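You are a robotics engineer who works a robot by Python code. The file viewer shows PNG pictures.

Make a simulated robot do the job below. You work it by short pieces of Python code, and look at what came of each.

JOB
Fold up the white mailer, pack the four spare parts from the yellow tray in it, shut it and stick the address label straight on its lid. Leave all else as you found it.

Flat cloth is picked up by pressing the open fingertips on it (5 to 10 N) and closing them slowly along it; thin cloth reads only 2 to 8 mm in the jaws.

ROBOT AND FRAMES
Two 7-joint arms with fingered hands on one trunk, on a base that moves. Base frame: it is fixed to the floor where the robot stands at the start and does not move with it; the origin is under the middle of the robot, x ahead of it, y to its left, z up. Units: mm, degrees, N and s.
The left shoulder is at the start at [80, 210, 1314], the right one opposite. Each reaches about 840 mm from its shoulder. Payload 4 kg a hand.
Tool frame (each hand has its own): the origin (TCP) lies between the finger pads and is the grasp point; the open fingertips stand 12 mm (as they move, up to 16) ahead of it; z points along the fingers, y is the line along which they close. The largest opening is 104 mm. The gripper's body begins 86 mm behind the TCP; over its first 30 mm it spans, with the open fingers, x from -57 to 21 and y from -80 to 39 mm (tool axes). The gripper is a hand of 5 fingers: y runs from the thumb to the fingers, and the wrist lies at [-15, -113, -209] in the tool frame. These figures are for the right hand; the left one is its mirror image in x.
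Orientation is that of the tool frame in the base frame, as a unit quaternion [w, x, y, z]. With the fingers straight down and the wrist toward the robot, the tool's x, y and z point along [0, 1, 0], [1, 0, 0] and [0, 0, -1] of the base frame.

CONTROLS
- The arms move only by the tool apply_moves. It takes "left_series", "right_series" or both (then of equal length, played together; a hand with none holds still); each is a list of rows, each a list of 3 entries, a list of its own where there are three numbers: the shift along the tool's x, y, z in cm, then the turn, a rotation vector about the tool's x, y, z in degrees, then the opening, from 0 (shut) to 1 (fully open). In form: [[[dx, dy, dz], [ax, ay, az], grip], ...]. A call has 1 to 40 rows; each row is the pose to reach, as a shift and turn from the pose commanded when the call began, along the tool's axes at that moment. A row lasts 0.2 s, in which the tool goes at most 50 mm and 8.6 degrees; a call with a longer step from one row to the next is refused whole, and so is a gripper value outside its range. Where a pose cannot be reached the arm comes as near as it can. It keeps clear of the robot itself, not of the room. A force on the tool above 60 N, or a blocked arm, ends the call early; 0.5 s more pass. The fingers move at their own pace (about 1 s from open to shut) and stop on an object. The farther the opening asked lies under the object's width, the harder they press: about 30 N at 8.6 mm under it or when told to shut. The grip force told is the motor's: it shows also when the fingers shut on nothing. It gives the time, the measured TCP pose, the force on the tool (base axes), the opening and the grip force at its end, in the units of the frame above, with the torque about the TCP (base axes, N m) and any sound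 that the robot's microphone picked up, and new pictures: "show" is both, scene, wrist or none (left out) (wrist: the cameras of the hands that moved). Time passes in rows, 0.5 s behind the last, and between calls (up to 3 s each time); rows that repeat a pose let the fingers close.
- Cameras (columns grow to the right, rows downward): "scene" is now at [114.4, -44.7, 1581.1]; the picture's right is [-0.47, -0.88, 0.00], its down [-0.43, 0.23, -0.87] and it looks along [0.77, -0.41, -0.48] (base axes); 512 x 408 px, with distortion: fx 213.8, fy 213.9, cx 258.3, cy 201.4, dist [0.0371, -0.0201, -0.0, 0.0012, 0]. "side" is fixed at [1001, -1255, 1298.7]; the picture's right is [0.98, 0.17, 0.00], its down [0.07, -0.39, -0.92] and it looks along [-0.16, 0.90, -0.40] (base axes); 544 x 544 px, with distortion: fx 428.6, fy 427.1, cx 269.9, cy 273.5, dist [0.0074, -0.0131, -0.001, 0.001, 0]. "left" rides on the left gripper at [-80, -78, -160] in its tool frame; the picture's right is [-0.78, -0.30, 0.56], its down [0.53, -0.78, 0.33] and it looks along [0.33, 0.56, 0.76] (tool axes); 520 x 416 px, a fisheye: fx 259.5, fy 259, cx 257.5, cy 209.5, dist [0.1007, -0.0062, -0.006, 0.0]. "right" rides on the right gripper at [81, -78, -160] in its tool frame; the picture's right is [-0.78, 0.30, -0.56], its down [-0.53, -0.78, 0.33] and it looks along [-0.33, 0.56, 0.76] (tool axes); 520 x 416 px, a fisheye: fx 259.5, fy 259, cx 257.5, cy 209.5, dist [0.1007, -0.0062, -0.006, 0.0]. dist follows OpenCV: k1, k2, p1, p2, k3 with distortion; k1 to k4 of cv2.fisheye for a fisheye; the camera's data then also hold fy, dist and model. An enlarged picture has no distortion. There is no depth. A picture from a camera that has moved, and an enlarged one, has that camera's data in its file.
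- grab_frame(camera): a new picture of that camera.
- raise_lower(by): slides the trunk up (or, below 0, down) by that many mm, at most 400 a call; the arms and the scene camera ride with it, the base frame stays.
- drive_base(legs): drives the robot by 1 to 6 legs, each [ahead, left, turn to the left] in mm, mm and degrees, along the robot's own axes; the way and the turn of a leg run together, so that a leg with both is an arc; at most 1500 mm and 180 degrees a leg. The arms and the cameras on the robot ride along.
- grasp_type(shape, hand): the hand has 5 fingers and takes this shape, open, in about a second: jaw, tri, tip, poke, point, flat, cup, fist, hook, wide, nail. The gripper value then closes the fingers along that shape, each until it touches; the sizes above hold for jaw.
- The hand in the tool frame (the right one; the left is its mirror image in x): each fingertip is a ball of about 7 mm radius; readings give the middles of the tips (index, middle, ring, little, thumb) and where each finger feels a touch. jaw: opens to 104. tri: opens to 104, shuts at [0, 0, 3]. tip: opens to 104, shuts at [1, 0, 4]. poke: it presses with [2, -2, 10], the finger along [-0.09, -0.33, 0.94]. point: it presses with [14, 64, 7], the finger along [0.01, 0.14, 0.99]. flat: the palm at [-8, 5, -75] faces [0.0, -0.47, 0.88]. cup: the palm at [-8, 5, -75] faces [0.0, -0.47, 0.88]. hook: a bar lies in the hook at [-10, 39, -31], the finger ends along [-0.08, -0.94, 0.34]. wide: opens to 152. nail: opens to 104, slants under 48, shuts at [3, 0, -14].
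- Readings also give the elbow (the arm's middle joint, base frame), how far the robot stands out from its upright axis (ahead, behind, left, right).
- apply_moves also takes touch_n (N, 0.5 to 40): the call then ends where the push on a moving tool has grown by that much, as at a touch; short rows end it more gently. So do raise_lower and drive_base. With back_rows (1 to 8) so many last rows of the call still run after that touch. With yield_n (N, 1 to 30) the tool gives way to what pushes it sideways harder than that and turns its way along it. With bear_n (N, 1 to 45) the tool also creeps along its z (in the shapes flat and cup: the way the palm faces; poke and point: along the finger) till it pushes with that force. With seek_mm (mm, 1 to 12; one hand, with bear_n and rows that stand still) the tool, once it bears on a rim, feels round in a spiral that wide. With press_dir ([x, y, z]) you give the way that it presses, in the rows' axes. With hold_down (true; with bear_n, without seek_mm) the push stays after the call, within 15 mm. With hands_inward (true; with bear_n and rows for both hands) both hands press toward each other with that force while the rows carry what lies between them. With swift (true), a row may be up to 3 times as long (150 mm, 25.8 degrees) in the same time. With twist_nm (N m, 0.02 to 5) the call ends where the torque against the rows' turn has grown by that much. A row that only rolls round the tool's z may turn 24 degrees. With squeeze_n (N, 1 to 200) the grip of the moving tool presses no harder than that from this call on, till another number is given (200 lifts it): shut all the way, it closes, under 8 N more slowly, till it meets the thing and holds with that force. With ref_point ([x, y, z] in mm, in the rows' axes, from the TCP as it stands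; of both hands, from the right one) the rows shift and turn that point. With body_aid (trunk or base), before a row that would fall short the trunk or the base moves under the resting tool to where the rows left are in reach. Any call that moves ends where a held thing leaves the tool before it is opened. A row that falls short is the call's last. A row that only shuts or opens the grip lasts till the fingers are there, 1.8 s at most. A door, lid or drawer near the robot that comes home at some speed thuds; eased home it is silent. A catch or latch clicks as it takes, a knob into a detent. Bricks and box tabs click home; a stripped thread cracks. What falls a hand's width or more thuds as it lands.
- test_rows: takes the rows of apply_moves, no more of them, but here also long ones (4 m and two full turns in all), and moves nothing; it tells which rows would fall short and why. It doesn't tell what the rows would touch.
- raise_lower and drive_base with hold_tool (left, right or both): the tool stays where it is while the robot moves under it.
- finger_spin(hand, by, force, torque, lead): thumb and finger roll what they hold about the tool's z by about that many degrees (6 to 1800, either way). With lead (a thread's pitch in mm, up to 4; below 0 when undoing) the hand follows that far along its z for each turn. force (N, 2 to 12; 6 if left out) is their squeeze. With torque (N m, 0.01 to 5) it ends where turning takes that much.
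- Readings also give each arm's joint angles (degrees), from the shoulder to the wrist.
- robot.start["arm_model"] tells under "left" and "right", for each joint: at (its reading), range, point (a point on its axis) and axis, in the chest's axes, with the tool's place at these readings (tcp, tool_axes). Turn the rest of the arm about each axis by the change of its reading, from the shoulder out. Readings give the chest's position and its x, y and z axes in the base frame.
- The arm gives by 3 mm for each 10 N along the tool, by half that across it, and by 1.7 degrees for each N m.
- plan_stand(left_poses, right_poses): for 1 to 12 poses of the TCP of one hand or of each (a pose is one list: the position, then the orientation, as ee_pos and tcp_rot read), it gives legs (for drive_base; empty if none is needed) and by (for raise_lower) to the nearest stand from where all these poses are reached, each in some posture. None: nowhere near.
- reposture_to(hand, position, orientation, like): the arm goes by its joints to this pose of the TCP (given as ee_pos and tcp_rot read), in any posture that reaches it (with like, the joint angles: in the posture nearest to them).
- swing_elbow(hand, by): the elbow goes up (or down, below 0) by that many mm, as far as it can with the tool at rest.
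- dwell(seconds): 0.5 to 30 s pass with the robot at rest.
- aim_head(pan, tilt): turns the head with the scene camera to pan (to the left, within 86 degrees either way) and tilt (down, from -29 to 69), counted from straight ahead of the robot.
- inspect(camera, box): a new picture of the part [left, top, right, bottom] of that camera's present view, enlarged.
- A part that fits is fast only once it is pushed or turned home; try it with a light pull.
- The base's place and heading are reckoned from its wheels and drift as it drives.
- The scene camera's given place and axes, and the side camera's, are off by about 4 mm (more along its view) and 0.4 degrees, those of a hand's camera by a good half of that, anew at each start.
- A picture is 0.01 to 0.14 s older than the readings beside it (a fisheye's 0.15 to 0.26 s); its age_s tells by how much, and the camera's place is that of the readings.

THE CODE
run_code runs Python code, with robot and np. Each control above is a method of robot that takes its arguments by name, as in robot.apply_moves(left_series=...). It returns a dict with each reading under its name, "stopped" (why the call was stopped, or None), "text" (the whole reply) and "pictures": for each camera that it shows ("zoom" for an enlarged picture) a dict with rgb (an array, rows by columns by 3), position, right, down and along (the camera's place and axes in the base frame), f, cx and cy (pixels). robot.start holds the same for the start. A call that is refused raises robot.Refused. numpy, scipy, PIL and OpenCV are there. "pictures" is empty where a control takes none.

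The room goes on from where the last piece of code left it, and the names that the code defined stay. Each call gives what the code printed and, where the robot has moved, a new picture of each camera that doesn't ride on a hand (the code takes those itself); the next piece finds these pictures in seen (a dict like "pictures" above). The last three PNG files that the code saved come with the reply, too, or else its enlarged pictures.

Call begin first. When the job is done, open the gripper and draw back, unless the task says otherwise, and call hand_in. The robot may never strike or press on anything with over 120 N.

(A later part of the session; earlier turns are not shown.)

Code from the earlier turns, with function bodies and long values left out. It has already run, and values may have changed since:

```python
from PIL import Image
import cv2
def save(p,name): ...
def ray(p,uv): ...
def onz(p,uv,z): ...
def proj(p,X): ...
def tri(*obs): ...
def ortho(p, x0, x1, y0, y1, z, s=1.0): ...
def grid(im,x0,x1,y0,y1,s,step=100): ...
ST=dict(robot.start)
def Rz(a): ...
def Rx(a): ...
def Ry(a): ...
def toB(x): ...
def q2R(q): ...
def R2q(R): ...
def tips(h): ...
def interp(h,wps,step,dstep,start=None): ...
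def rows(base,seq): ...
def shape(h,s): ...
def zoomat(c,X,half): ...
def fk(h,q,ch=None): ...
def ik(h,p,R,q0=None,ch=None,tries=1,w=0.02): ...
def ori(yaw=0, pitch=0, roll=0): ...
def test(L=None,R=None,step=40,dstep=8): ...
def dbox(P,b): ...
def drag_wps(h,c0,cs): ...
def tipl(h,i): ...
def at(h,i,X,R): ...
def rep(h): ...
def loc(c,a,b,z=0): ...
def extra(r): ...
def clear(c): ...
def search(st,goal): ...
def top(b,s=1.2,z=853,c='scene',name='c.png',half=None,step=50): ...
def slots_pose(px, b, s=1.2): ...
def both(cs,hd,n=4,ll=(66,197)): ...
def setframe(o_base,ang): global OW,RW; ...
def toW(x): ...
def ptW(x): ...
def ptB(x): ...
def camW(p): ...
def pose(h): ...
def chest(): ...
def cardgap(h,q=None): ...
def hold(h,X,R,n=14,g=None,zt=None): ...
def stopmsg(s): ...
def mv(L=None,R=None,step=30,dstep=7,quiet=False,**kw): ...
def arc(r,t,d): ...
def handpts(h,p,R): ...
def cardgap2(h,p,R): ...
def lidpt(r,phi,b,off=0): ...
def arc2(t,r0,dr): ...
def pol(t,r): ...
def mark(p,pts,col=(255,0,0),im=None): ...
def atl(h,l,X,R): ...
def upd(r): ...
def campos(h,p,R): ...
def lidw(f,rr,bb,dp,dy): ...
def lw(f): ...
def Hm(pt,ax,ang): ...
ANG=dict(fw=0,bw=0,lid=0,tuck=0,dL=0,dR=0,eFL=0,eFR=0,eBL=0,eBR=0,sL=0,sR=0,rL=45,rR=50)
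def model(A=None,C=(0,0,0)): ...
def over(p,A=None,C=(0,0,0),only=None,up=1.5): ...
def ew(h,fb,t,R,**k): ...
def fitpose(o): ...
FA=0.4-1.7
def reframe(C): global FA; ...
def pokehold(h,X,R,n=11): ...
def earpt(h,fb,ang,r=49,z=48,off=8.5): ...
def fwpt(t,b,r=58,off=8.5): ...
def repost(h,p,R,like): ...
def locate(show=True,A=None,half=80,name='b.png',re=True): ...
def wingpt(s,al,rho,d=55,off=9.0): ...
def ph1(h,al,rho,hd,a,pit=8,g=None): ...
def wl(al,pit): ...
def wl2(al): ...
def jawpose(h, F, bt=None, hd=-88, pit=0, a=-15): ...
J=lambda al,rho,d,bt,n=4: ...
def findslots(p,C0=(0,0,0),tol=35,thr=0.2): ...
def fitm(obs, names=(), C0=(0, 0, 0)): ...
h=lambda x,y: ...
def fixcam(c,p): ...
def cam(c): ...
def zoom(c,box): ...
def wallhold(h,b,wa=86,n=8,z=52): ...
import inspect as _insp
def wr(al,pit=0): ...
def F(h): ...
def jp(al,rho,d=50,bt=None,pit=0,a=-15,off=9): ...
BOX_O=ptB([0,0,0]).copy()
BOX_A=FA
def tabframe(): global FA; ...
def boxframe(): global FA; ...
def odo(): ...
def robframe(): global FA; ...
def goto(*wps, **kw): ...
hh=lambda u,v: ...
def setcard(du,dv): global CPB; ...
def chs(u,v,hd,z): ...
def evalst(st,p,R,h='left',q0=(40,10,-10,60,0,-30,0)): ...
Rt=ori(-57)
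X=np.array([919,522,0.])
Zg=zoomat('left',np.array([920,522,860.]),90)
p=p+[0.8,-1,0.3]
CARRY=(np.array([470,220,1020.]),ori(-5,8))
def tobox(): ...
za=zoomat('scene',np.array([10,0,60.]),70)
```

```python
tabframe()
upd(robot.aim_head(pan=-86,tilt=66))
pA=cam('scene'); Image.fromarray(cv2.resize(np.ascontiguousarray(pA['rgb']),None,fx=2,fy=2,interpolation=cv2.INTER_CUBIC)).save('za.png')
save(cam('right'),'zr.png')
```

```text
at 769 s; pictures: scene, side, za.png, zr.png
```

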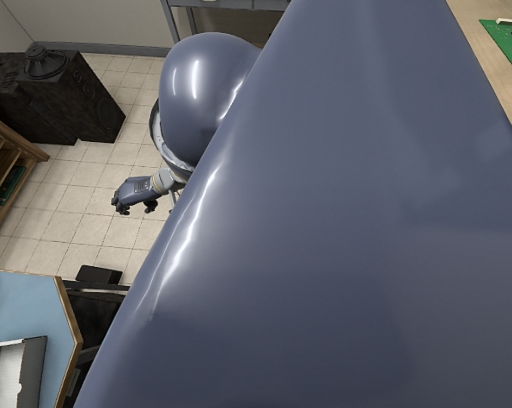

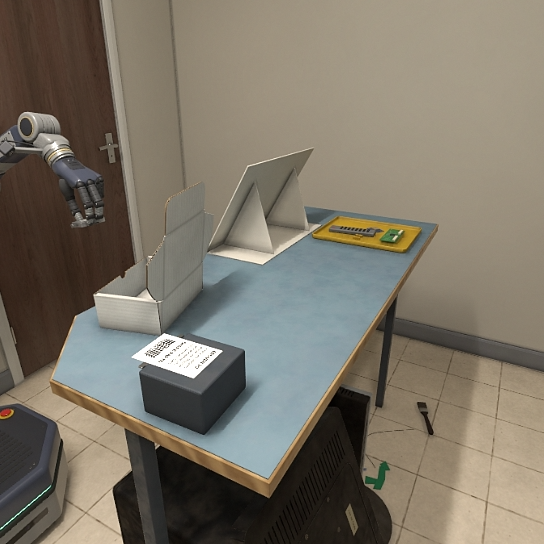

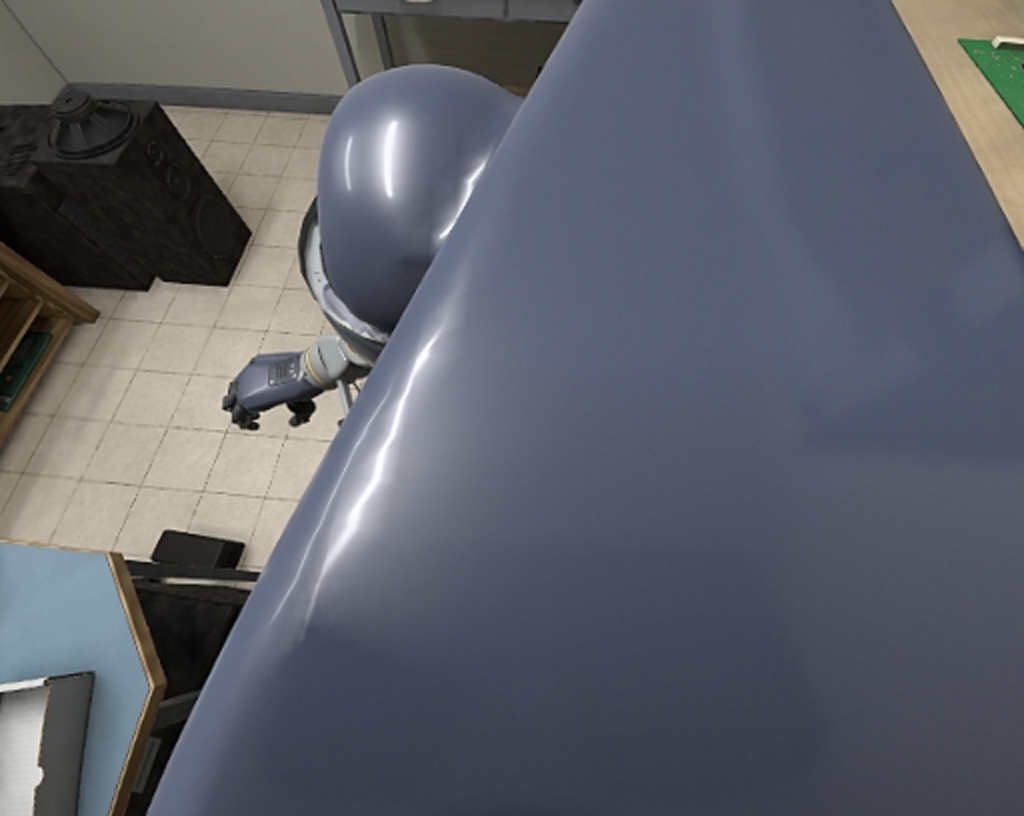

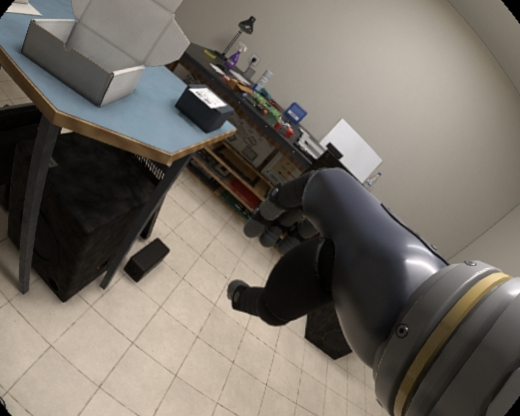

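```python
upd(robot.aim_head(pan=-86,tilt=30))
pB=cam('scene'); Image.fromarray(cv2.resize(np.ascontiguousarray(pB['rgb']),None,fx=2,fy=2,interpolation=cv2.INTER_CUBIC)).save('za.png')
for uv in((895,2),(1020,240)): print([onz(pA,np.array(uv)/2,z).round() for z in(750,850,950)])
```

```text
[array([-1126., -2549.,   750.]), array([ -978., -2305.,   850.]), array([ -831., -2061.,   950.])]
[array([-1112., -1422.,   750.]), array([ -966., -1313.,   850.]), array([ -820., -1205.,   950.])]
at 770 s; pictures: scene, side, za.png
```

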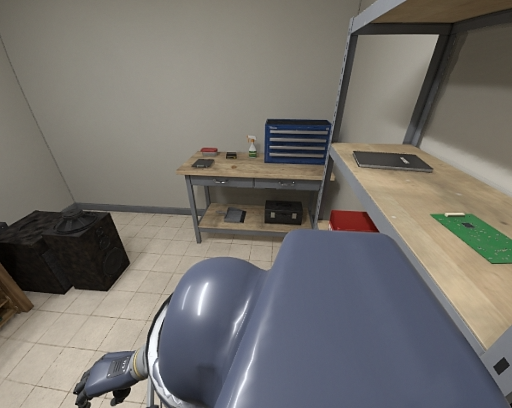

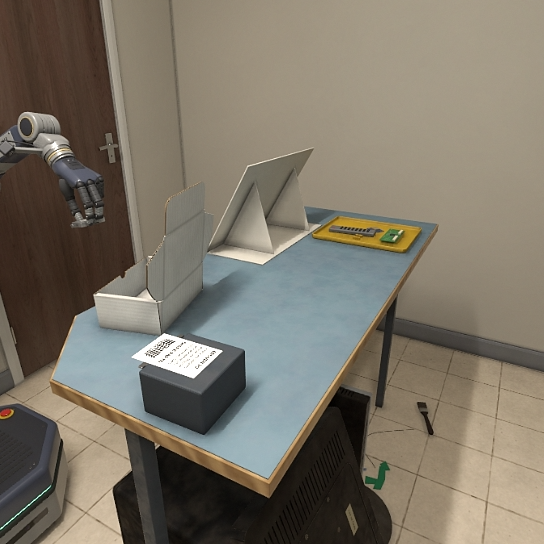

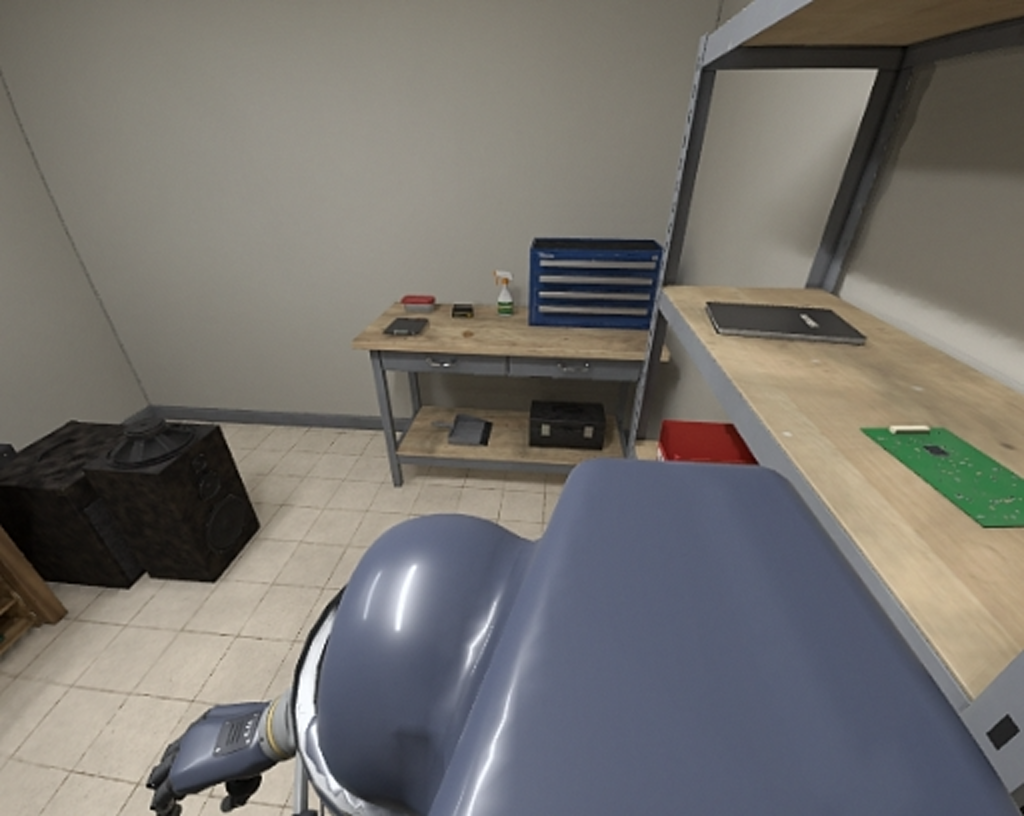

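```python
for z in(1250,1300,1350,1400): print(z,[onz(pB,np.array(uv)/2,z).round()[:2].tolist() for uv in((662,287),(830,290),(972,700))])
print(odo(),ST['chest position'])
goto((200,-440,-0.6),(200,-440,15),(262,-470,15))
boxframe(); upd(robot.aim_head(pan=8,tilt=55))
za=zoomat('scene',np.array([10,0,60.]),70)
Image.fromarray(over(za,{},up=2)).save('zb.png'); print(rep('left'))
```

```text
1250 [[-281.0, -1993.0], [-795.0, -1982.0], [-250.0, -757.0]]
1300 [[-230.0, -1804.0], [-677.0, -1794.0], [-204.0, -730.0]]
1350 [[-180.0, -1615.0], [-559.0, -1606.0], [-158.0, -704.0]]
1400 [[-130.0, -1426.0], [-441.0, -1418.0], [-111.0, -677.0]]
[  61.8 -467.    -0.6] [-91.4, -457.9, 1364.4]
drive [ 262.8 -465.1   15.6] None None [530.0, 270.0, 289.0, 382.0]
L p=[-39.8 131.2 170.5] F=[ 0.7 -0.4 -0.2] op=33.3 idx=[-17.1 121.1 169.6] th=[-61.6 132.8 164.8] q=[14, 2, -5, 114, 10, -72, -13]
at 776 s; pictures: scene, side, zb.png
```

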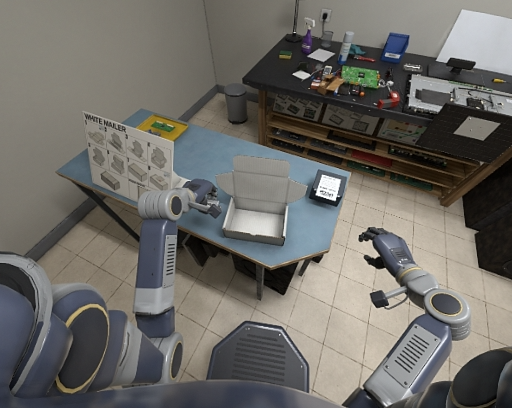

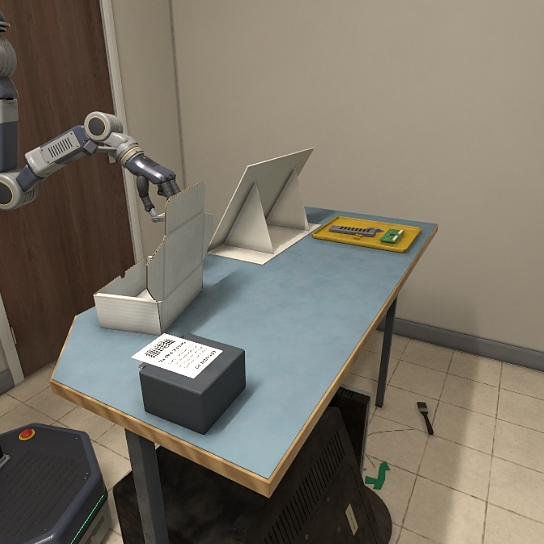

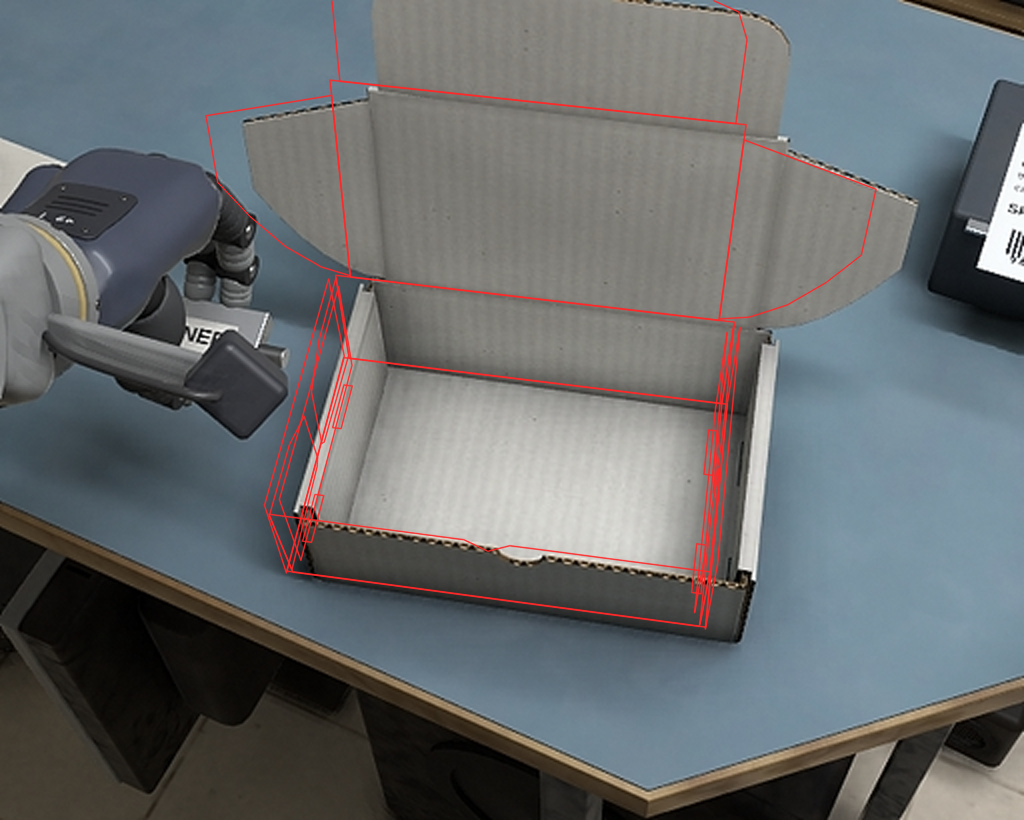

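```python
def fitbox(pic,picks,names=('lid',)):
    global BOX_O,BOX_A
    spec=dict(dl=('dL',5),dr=('dR',5),ll=('lid',2),lr=('lid',1),fr=(-68.5,-107,0.),fl=(-68.5,107,0.),notch=('fw',3),bl=(65.5,101,3.),br=(65.5,-101,3.))
    C,A=fitm([(pic,hh(*uv),spec[k]) for k,uv in picks.items()],names)
    reframe(C); ANG.update(A); BOX_O=ptB([0,0,0]).copy(); BOX_A=FA
    Image.fromarray(over(pic_again(pic),{},up=2)).save('zb.png')
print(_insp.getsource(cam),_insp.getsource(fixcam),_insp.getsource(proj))
```

```text
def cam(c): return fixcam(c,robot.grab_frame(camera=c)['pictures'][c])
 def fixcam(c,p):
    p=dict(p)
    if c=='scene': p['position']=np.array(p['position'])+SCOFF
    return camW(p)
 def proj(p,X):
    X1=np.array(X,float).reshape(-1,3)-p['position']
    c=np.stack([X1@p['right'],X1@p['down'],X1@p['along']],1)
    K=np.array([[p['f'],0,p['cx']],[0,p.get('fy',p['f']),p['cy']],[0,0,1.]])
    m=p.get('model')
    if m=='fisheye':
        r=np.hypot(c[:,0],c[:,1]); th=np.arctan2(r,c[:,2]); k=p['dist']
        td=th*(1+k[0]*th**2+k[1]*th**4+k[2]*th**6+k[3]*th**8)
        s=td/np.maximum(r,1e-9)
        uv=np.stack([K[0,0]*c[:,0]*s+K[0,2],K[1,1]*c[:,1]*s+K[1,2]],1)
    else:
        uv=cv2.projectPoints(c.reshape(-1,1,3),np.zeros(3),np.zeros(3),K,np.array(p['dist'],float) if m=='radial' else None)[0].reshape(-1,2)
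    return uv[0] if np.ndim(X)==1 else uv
at 776 s; pictures: none, as the robot has not moved
```

```python
def fitbox(pic,picks,names=('lid',)):
    global BOX_O,BOX_A
    spec=dict(dl=('dL',5),dr=('dR',5),ll=('lid',2),lr=('lid',1),fr=(-68.5,-107,0.),fl=(-68.5,107,0.),notch=('fw',3),bl=(65.5,101,3.),br=(65.5,-101,3.))
    C,A=fitm([(pic,hh(*uv),spec[k]) for k,uv in picks.items()],names)
    reframe(C); ANG.update(A); BOX_O=ptB([0,0,0]).copy(); BOX_A=FA
    z=zoomat('scene',np.array([10,0,60.]),70); Image.fromarray(over(z,{},up=2)).save('zb.png')
fitbox(za,dict(dl=(244,122),dr=(917,202),ll=(369,88),lr=(788,139),fr=(738,641),notch=(522,562),bl=(387,364)))
Rp=ori(0,22)
mv(L=[(np.array([-30,40,140.]),ori(0,15),None),(np.array([-2,-35,105.]),Rp,None)],step=20)
r=mv(L=[(np.array([22,-35,45.]),Rp,None)],step=5,touch_n=1.5)
save(zoomat('left',pose('left')[0],130),'za.png')
save(zoomat('side',np.array([0,0,90.]),80),'zs.png')
```

```text
C [ -2.5 -18.6  -0.7] {'lid': np.float64(-5.2)} res 1.3
  ex {'lT': 'IMT', 'stops so far': 1}
L p=[ -2.7 -37.3 104.7] F=[-0.3  0.1  0. ] op=33.3 idx=[ 20.3 -45.6 109.4] th=[-22.5 -37.4  93.9] q=[-7, 2, -27, 93, -39, -47, 48] err=2.4/0.2
  ex {'lT': 'IMT', 'stops so far': 1}
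L p=[ 22.7 -33.1  45.2] F=[ 0.5 -0.1  0. ] op=33.3 idx=[ 45.7 -41.3  49.9] th=[  2.8 -33.2  34.4] q=[-6, 6, -26, 78, -44, -38, 57] err=2.0/0.2
at 782 s; pictures: scene, side, zb.png, za.png, zs.png
```

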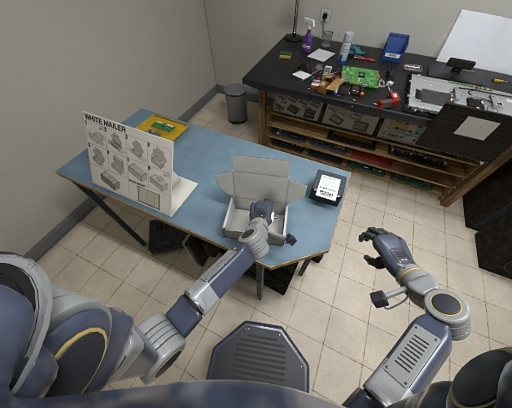

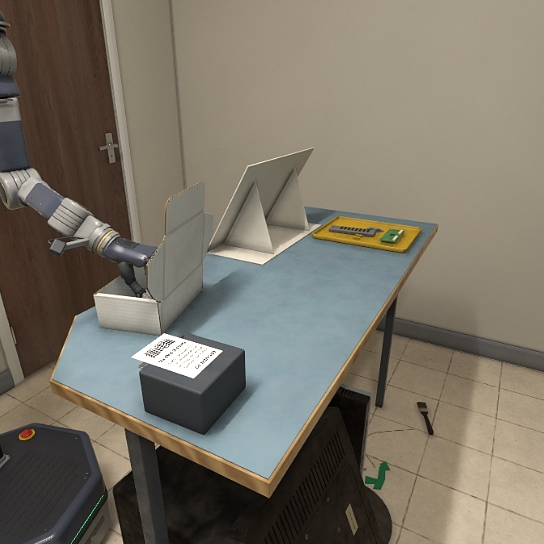

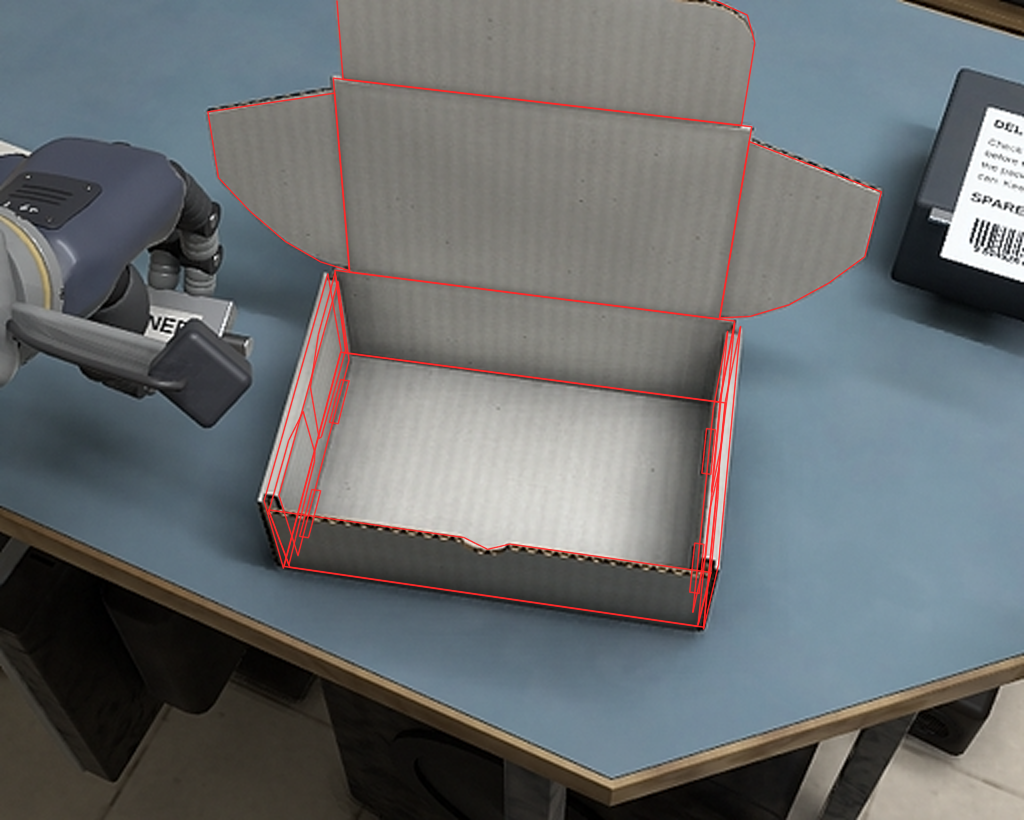

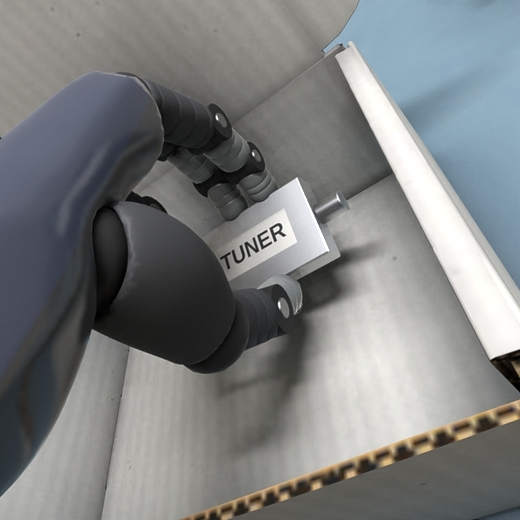

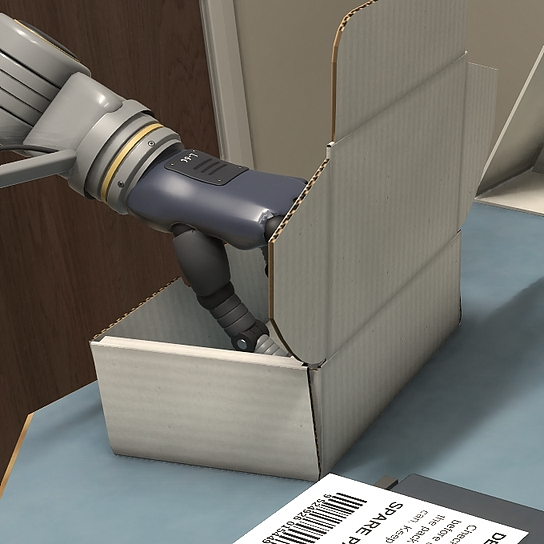

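```python
Rp=ori(0,16)
mv(L=[(np.array([26,-40,30.]),Rp,None)],step=5,touch_n=1.5,quiet=True)
r=mv(L=[(np.array([29,-40,14.]),Rp,None)],step=2.5,touch_n=1.5)
p,_=pose('left')
mv(L=[(p+[0,0,1],Rp,0.42,4),(p+[0,0,1],Rp,0.42,1)])
mv(L=[(p+[-5,0,30],Rp,0.42),(p+[-30,0,100],Rp,0.42)],step=12)
mv(L=[(np.array([-60,100,165.]),ori(-5,8),0.42)],step=25)
za=zoomat('scene',np.array([10,0,60.]),70); Image.fromarray(over(za,{},only=['floor','fw'],up=2)).save('zb.png')
```

```text
ex {'stops so far': 1}
  ex {'lT': 'IMT', 'stops so far': 1}
  STOP stopped in row 5 (left hand): the force on the tool changed by as much as was asked of 7
L p=[ 26.6 -40.9  24.5] F=[-0.1 -0.   0.7] op=33.8 idx=[ 50.  -49.1  26.9] th=[  6.1 -41.6  16.4] q=[-8, 10, -27, 73, -36, -41, 54] err=10.8/0.3
  ex {'lT': 'M', 'stops so far': 1}
L p=[ 27.1 -43.6  25.2] F=[-0.2 -0.9  0. ] op=40.8 idx=[ 54.1 -51.8  29.1] th=[  1.5 -44.   15.5] q=[-8, 10, -27, 73, -35, -42, 53] err=2.7/0.4
  ex {'stops so far': 1}
L p=[ -2.9 -38.  124.1] F=[-0.  -0.7 -0.4] op=44.2 idx=[ 24.8 -46.1 127.8] th=[-30.6 -38.6 113.1] q=[-8, 6, -27, 96, -29, -58, 40] err=2.9/0.2
  ex {'stops so far': 1}
L p=[-60.1 100.2 163.7] F=[-0.   0.4 -0.1] op=44.2 idx=[-32.9  89.8 163.7] th=[-88.9 102.1 156.6] q=[9, -4, -10, 117, 4, -68, -5] err=1.3/0.8
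at 790 s; pictures: scene, side, zb.png
```

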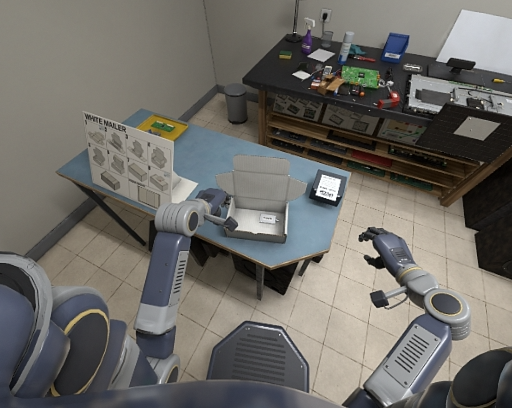

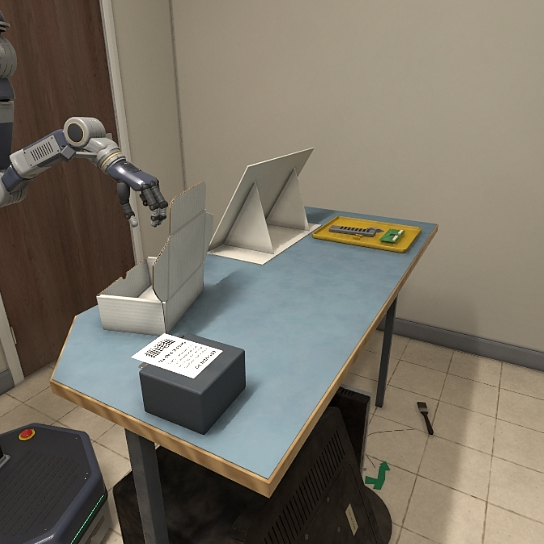

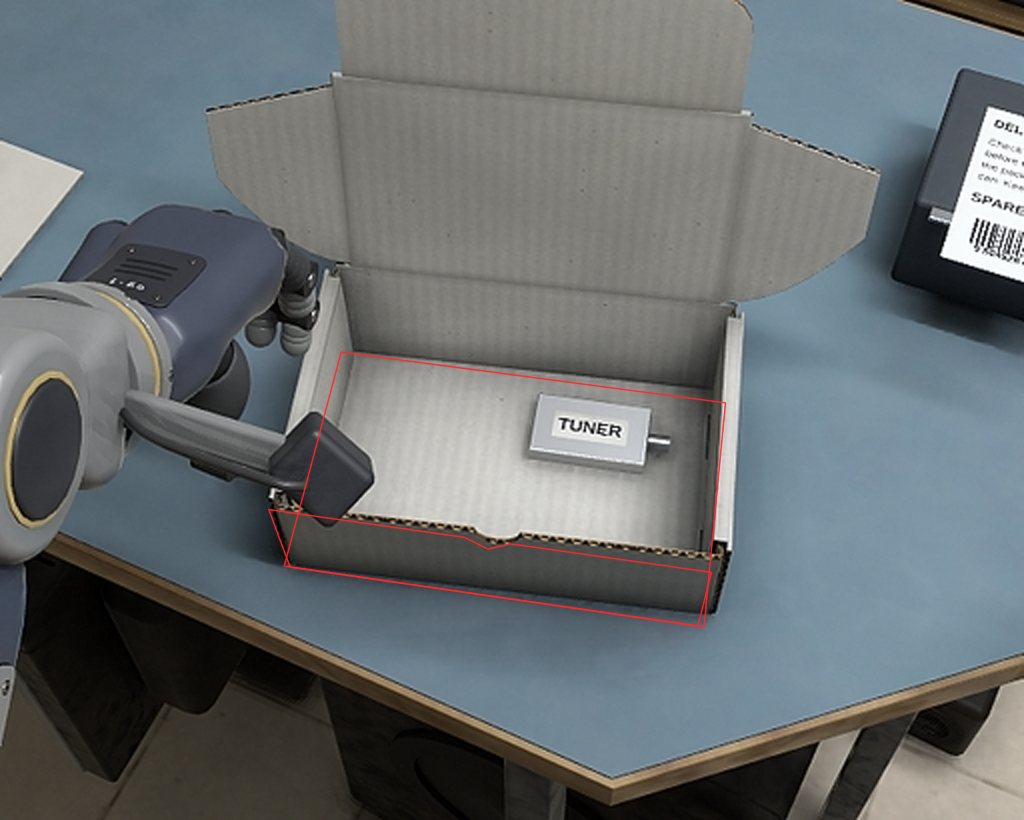

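```python
def totray():
    robframe(); mv(L=[(np.array([450,230,1025.]),ori(-5,8),None)],step=25,quiet=True)
    o=odo()
    r=goto((160,-400,0),(90,-200,0),(90,790,-20))
    if r['stopped']: return
    robframe(); mv(L=[(np.array([480,330,1025.]),ori(-5,8),None)],step=25,quiet=True)
    r=goto((300,790,-45),(312,735,-45))
    upd(robot.raise_lower(by=-60)); tabframe(); upd(robot.aim_head(pan=20,tilt=48))
    print(rep('left'),cardgap('left'))
_extra0=extra
def extra(r): return {k:v for k,v in _extra0(r).items() if k!='stops so far'}
totray()
Z2=zoomat('scene',np.array([985,470,860.]),50)
im=grid(ortho(Z2,790,1180,320,640,856,2.6),790,1180,320,640,2.6,50); save(im,'c.png')
```

```text
drive [101.3 784.7 -20.8] None None [511.0, 270.0, 302.0, 380.0]
drive [309.3 734.  -45.8] None None [544.0, 270.0, 405.0, 381.0]
L p=[883.  620.8 964.7] F=[-0.3  0.8 -0.7] op=44.2 idx=[894.6 594.1 964.5] th=[864.1 642.7 957.7] q=[24, 11, 6, 105, 24, -78, -32] [356, 265, 203]
at 809 s; pictures: scene, side, c.png
```

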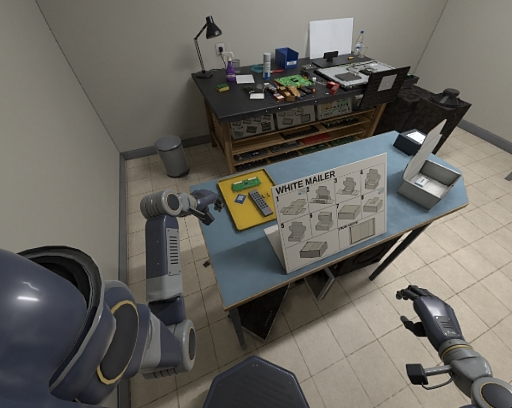

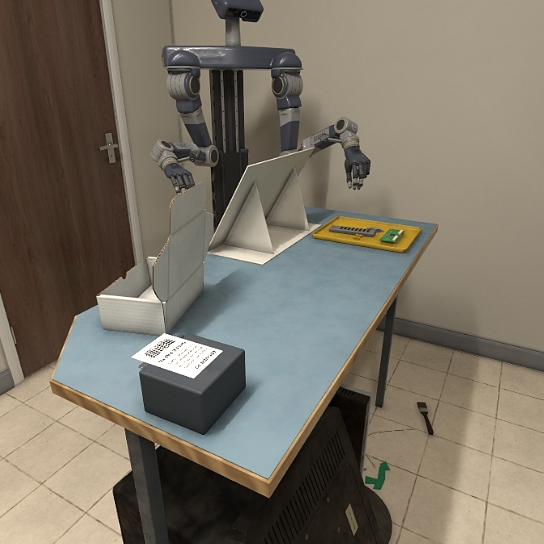

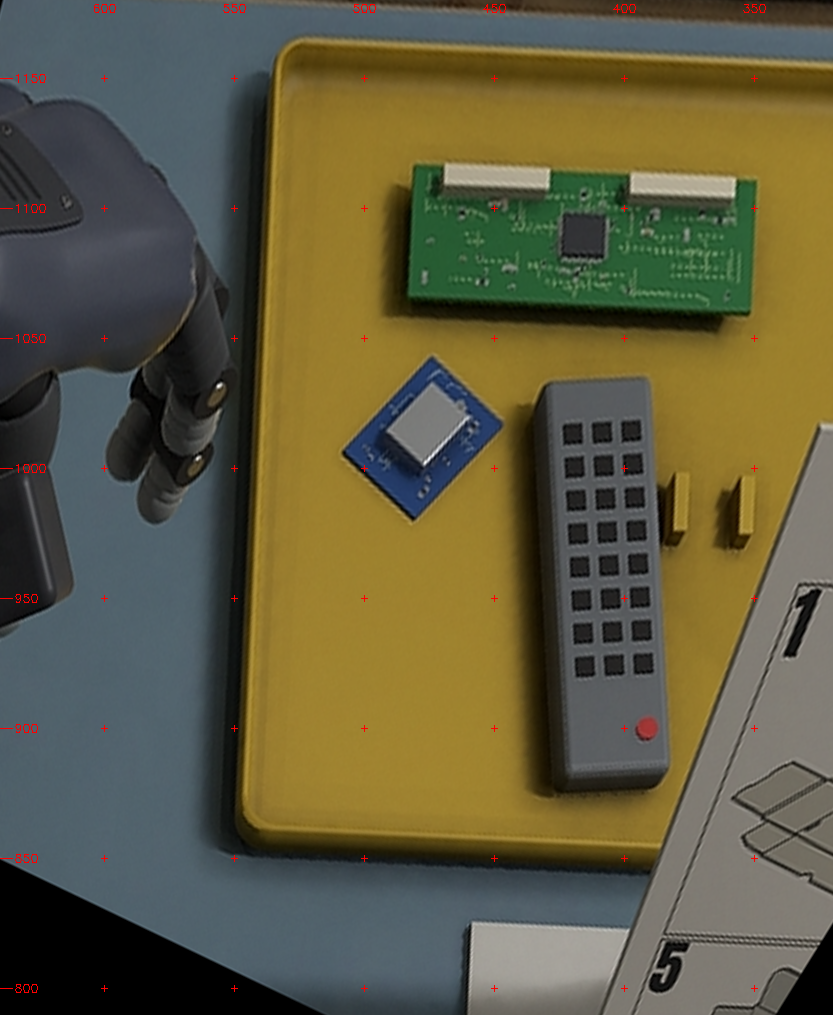

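```python
setcard(16,-41); DR=np.array([16,-41.])
shape('left','nail')
Rb=ori(-43)
mv(L=[(np.array([950,540,950.]),Rb,0.35),(np.array([1011,478,895.]),Rb,0.35)],step=25)
p,Rm=pose('left'); T=tips('left'); print(T.round(1),((T-p)@Rm).round(1),cardgap('left'))
Z3=zoomat('left',np.array([1011,478,860.]),55)
Image.fromarray(cv2.resize(np.ascontiguousarray(Z3['rgb']),None,fx=2,fy=2,interpolation=cv2.INTER_CUBIC)).save('za.png')
im=grid(ortho(Z3,960,1070,425,535,855.6,7),960,1070,425,535,7,10); save(im,'c.png')
```

```text
L p=[1011.6  478.2  895.6] F=[-0.3  0.3  0. ] op=37.1 idx=[1029.6  458.7  909.4] th=[992.3 495.1 910.3] q=[14, 44, 1, 49, 8, -56, -14] err=0.9/0.3
[[1029.6  458.7  909.4]
 [1015.2  487.4  942.6]
 [1023.9  500.7  950.5]
 [1030.8  510.7  957.3]
 [ 992.3  495.1  910.3]] [[ -1.9  26.5 -13.7]
 [  9.1  -3.6 -47. ]
 [ 24.8  -6.4 -54.9]
 [ 36.8  -8.2 -61.7]
 [ -0.9 -25.6 -14.7]] [275, 176, 189]
at 812 s; pictures: scene, side, za.png, c.png
```

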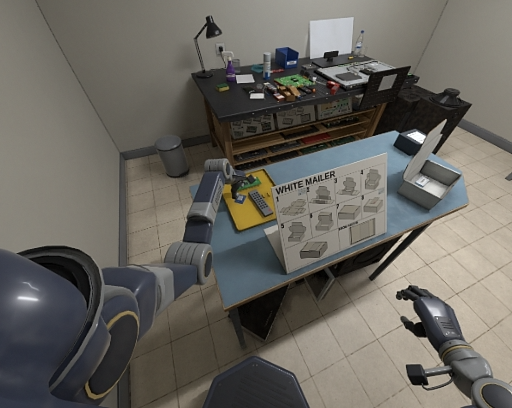

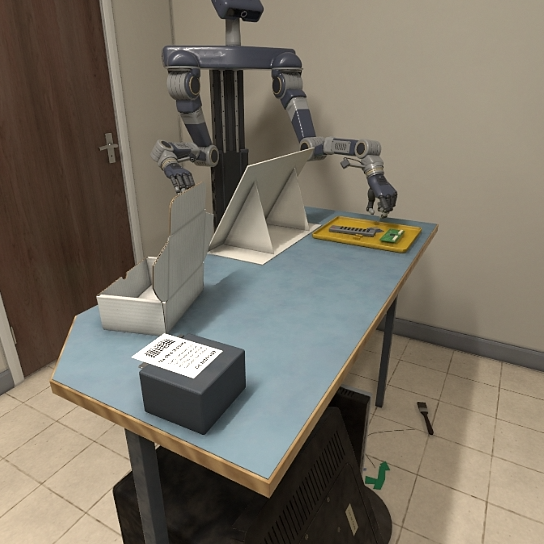

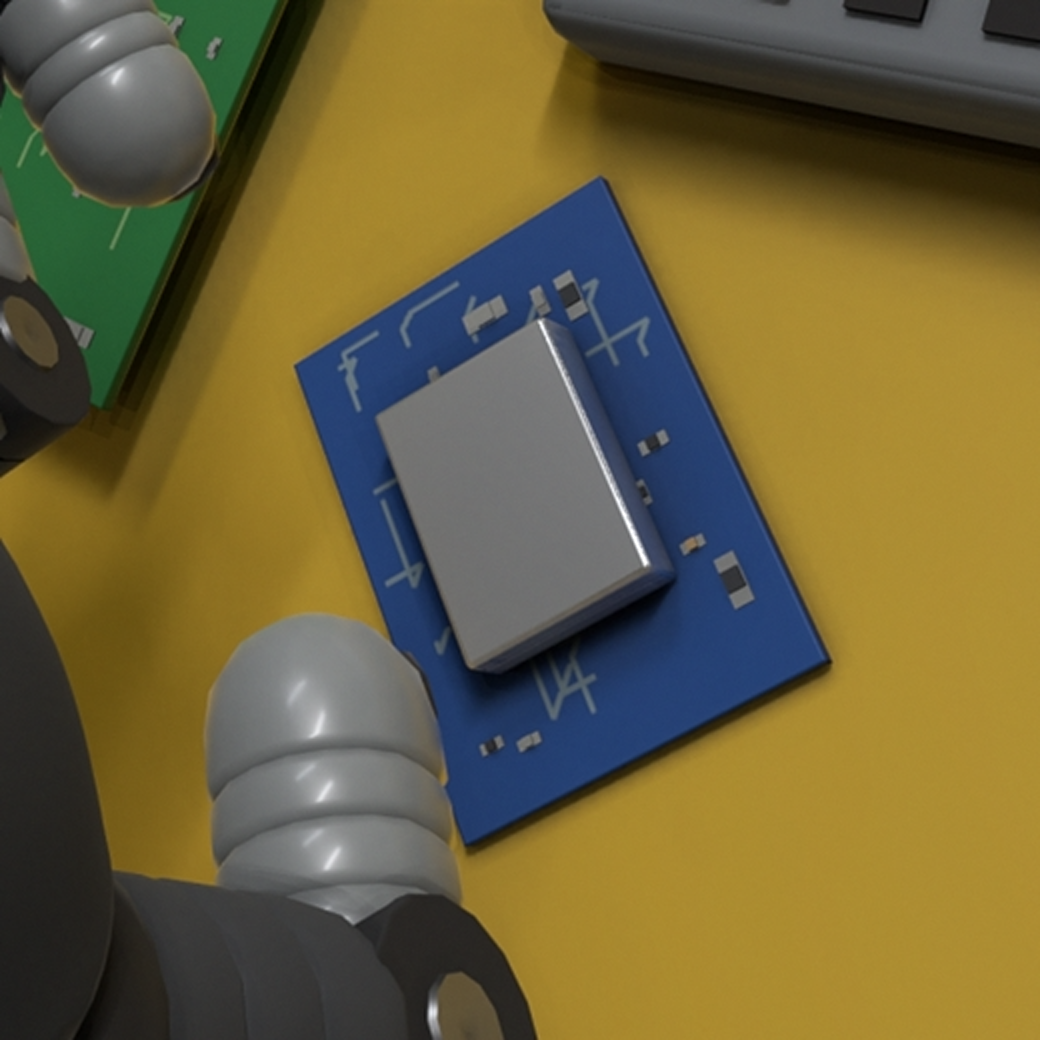

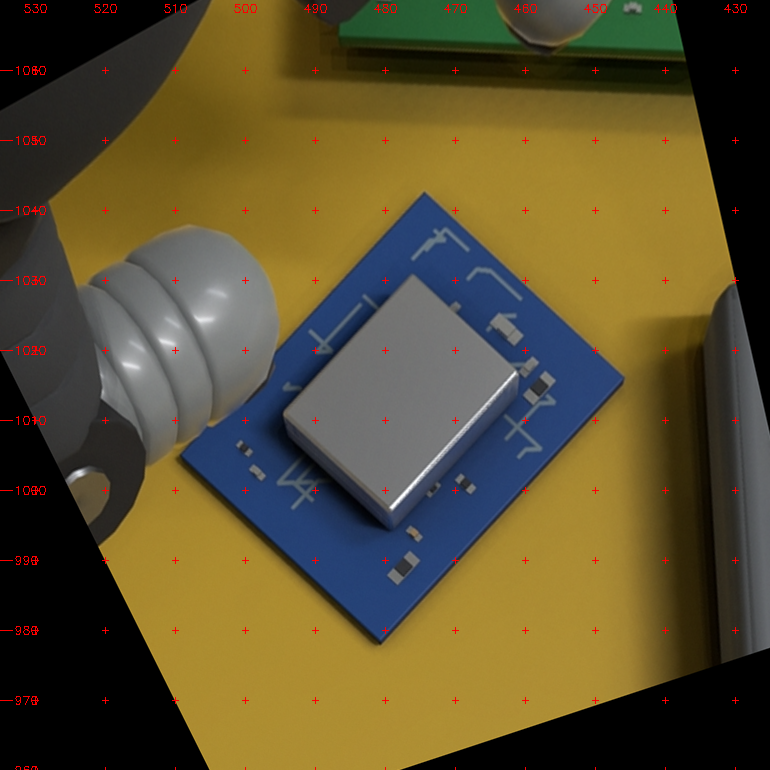

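```python
X=np.array([1010.5,477.7,0])+Rb@np.array([1.8,-0.4,0])
mv(L=[(X+[0,0,866],Rb,0.315)],step=10)
r=mv(L=[(X+[0,0,842],Rb,0.315)],step=2,touch_n=1.5)
print(tips('left')[[0,4]].round(1))
save(zoomat('left',np.array([1011,478,858.]),60),'za.png')
```

```text
L p=[1011.4  479.   866.2] F=[-0.2  0.8 -0.3] op=31.6 idx=[1027.   462.1  879.2] th=[992.9 494.6 880.5] q=[14, 43, 1, 44, 8, -51, -15] err=0.4/0.4
  STOP stopped in row 12 (left hand): the force on the tool changed by as much as was asked of 13
L p=[1011.5  478.9  848.8] F=[-0.1  0.2 -0.3] op=32.9 idx=[1027.9  461.2  863. ] th=[993.1 494.6 863.1] q=[14, 43, 1, 40, 9, -48, -16] err=6.8/0.1
[[1027.9  461.2  863. ]
 [ 993.1  494.6  863.1]]
at 817 s; pictures: scene, side, za.png
```

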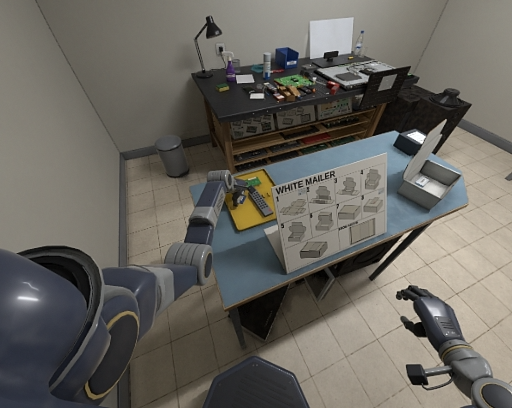

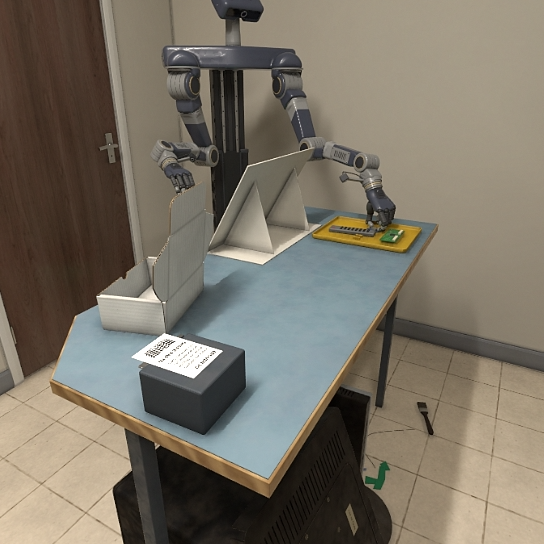

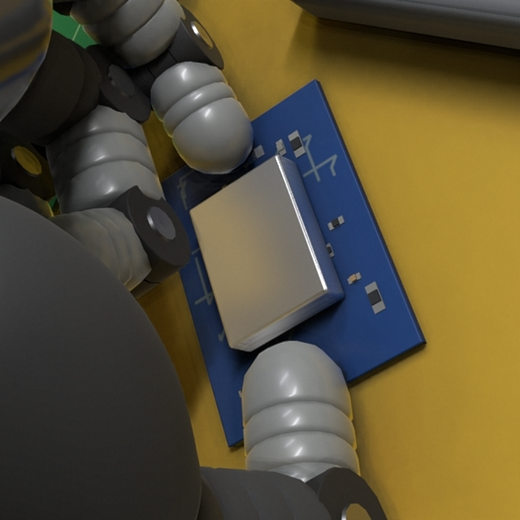

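```python
mv(L=[(None,None,0.315,2)],bear_n=2,quiet=True)
mv(L=[(None,None,0,1),(None,None,0,2)],bear_n=2,squeeze_n=6)
print(ST['left_gripper_force'],tips('left')[[0,4]].round(1))
p,_=pose('left')
mv(L=[(p+[0,0,20],Rb,None)],step=5)
save(zoomat('left',p+[0,0,30],60),'za.png')
save(zoomat('side',p+[0,20,30],35),'zs.png')
```

```text
ex {'lT': 'IT'}
L p=[1011.4  478.8  848.5] F=[0.2 0.6 2.9] op=21.7 idx=[1023.1  463.9  862.7] th=[996.4 490.6 863.6] q=[14, 44, 1, 40, 9, -47, -16] err=0.3/0.0
6.5 [[1023.1  463.9  862.7]
 [ 996.4  490.6  863.6]]
  ex {'lT': 'IT'}
L p=[1010.2  478.2  867.8] F=[ 0.2 -1.1  0.3] op=20.6 idx=[1021.8  463.7  881. ] th=[995.3 490.  882.9] q=[14, 43, 1, 44, 8, -51, -15] err=1.5/0.1
at 820 s; pictures: scene, side, za.png, zs.png
```

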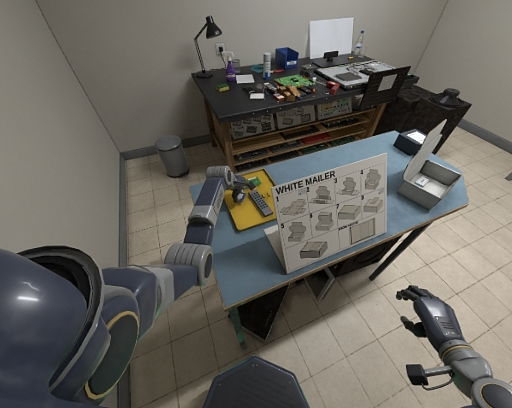

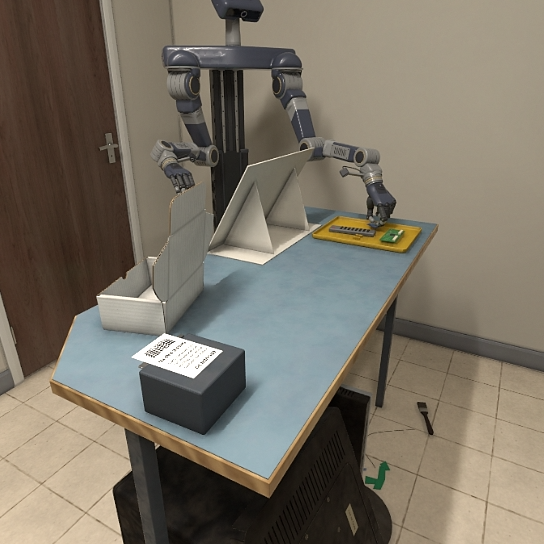

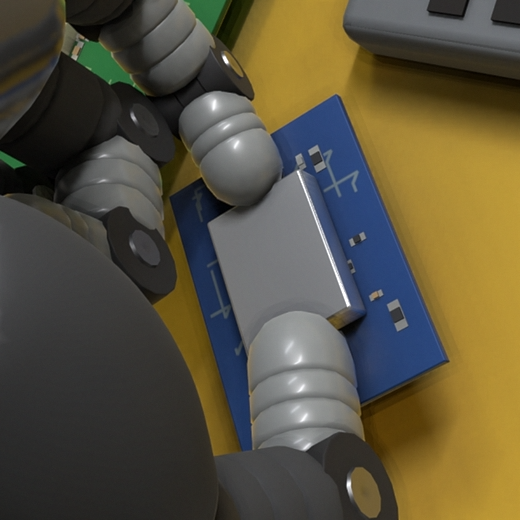

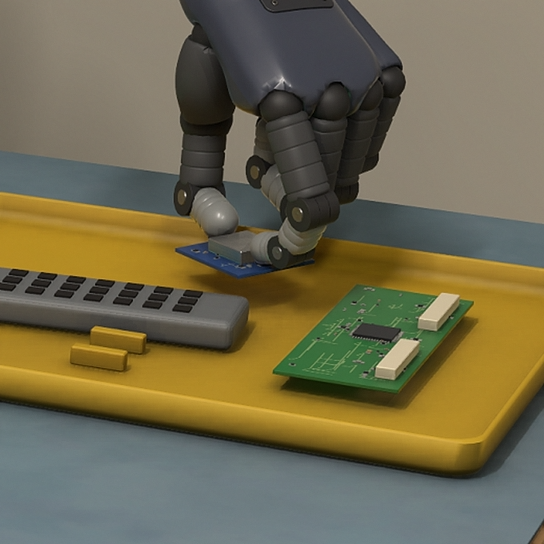

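```python
p,_=pose('left'); p=p+[-50,15,-5]
mv(L=[(p,Rb,None)],step=12)
Za=zoomat('left',pose('left')[0]+[0,0,10],50)
for i in range(3):
    upd(robot.dwell(seconds=10)); print(rep('left'),ST['left_gripper_force'])
mv(L=[(p+[20,0,5],Rb,None),(p+[-20,0,0],Rb,None),(p+[0,20,15],Rb,None),(p+[0,-20,0],Rb,None),(p,Rb,None)],step=45)
Zb=zoomat('left',pose('left')[0]+[0,0,10],50)
Image.fromarray(np.hstack([Za['rgb'],Zb['rgb']])).save('za.png')
save(zoomat('side',p+[0,30,10],22),'zs.png')
```

```text
ex {'lT': 'IT'}
L p=[961.8 492.4 863.6] F=[-0.4 -0.   0.6] op=20.6 idx=[973.4 477.8 876.8] th=[946.8 504.2 878.7] q=[12, 32, 0, 60, 7, -56, -12] err=1.9/0.1
L p=[961.9 492.5 863.7] F=[ 0.  -0.1  0.1] op=20.6 idx=[972.3 478.7 878. ] th=[947.  504.3 878.8] q=[12, 32, 0, 60, 7, -56, -12] 6.1
L p=[961.9 492.5 863.7] F=[ 0.7 -0.6 -0.1] op=20.6 idx=[972.3 478.7 878. ] th=[947.  504.3 878.8] q=[12, 32, 0, 60, 7, -56, -12] 6.1
L p=[961.9 492.5 863.7] F=[ 0.5 -0.7  0.3] op=20.5 idx=[972.3 478.7 878. ] th=[945.2 503.6 877.3] q=[12, 32, 0, 60, 7, -56, -12] 6.2
  ex {'lT': 'IT'}
L p=[958.9 495.  860.1] F=[ 0.5 -0.  -0.6] op=20.5 idx=[969.2 481.1 874.4] th=[942.2 507.2 873.3] q=[12, 32, 0, 61, 7, -56, -12] err=3.5/0.1
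at 854 s; pictures: scene, side, za.png, zs.png
```

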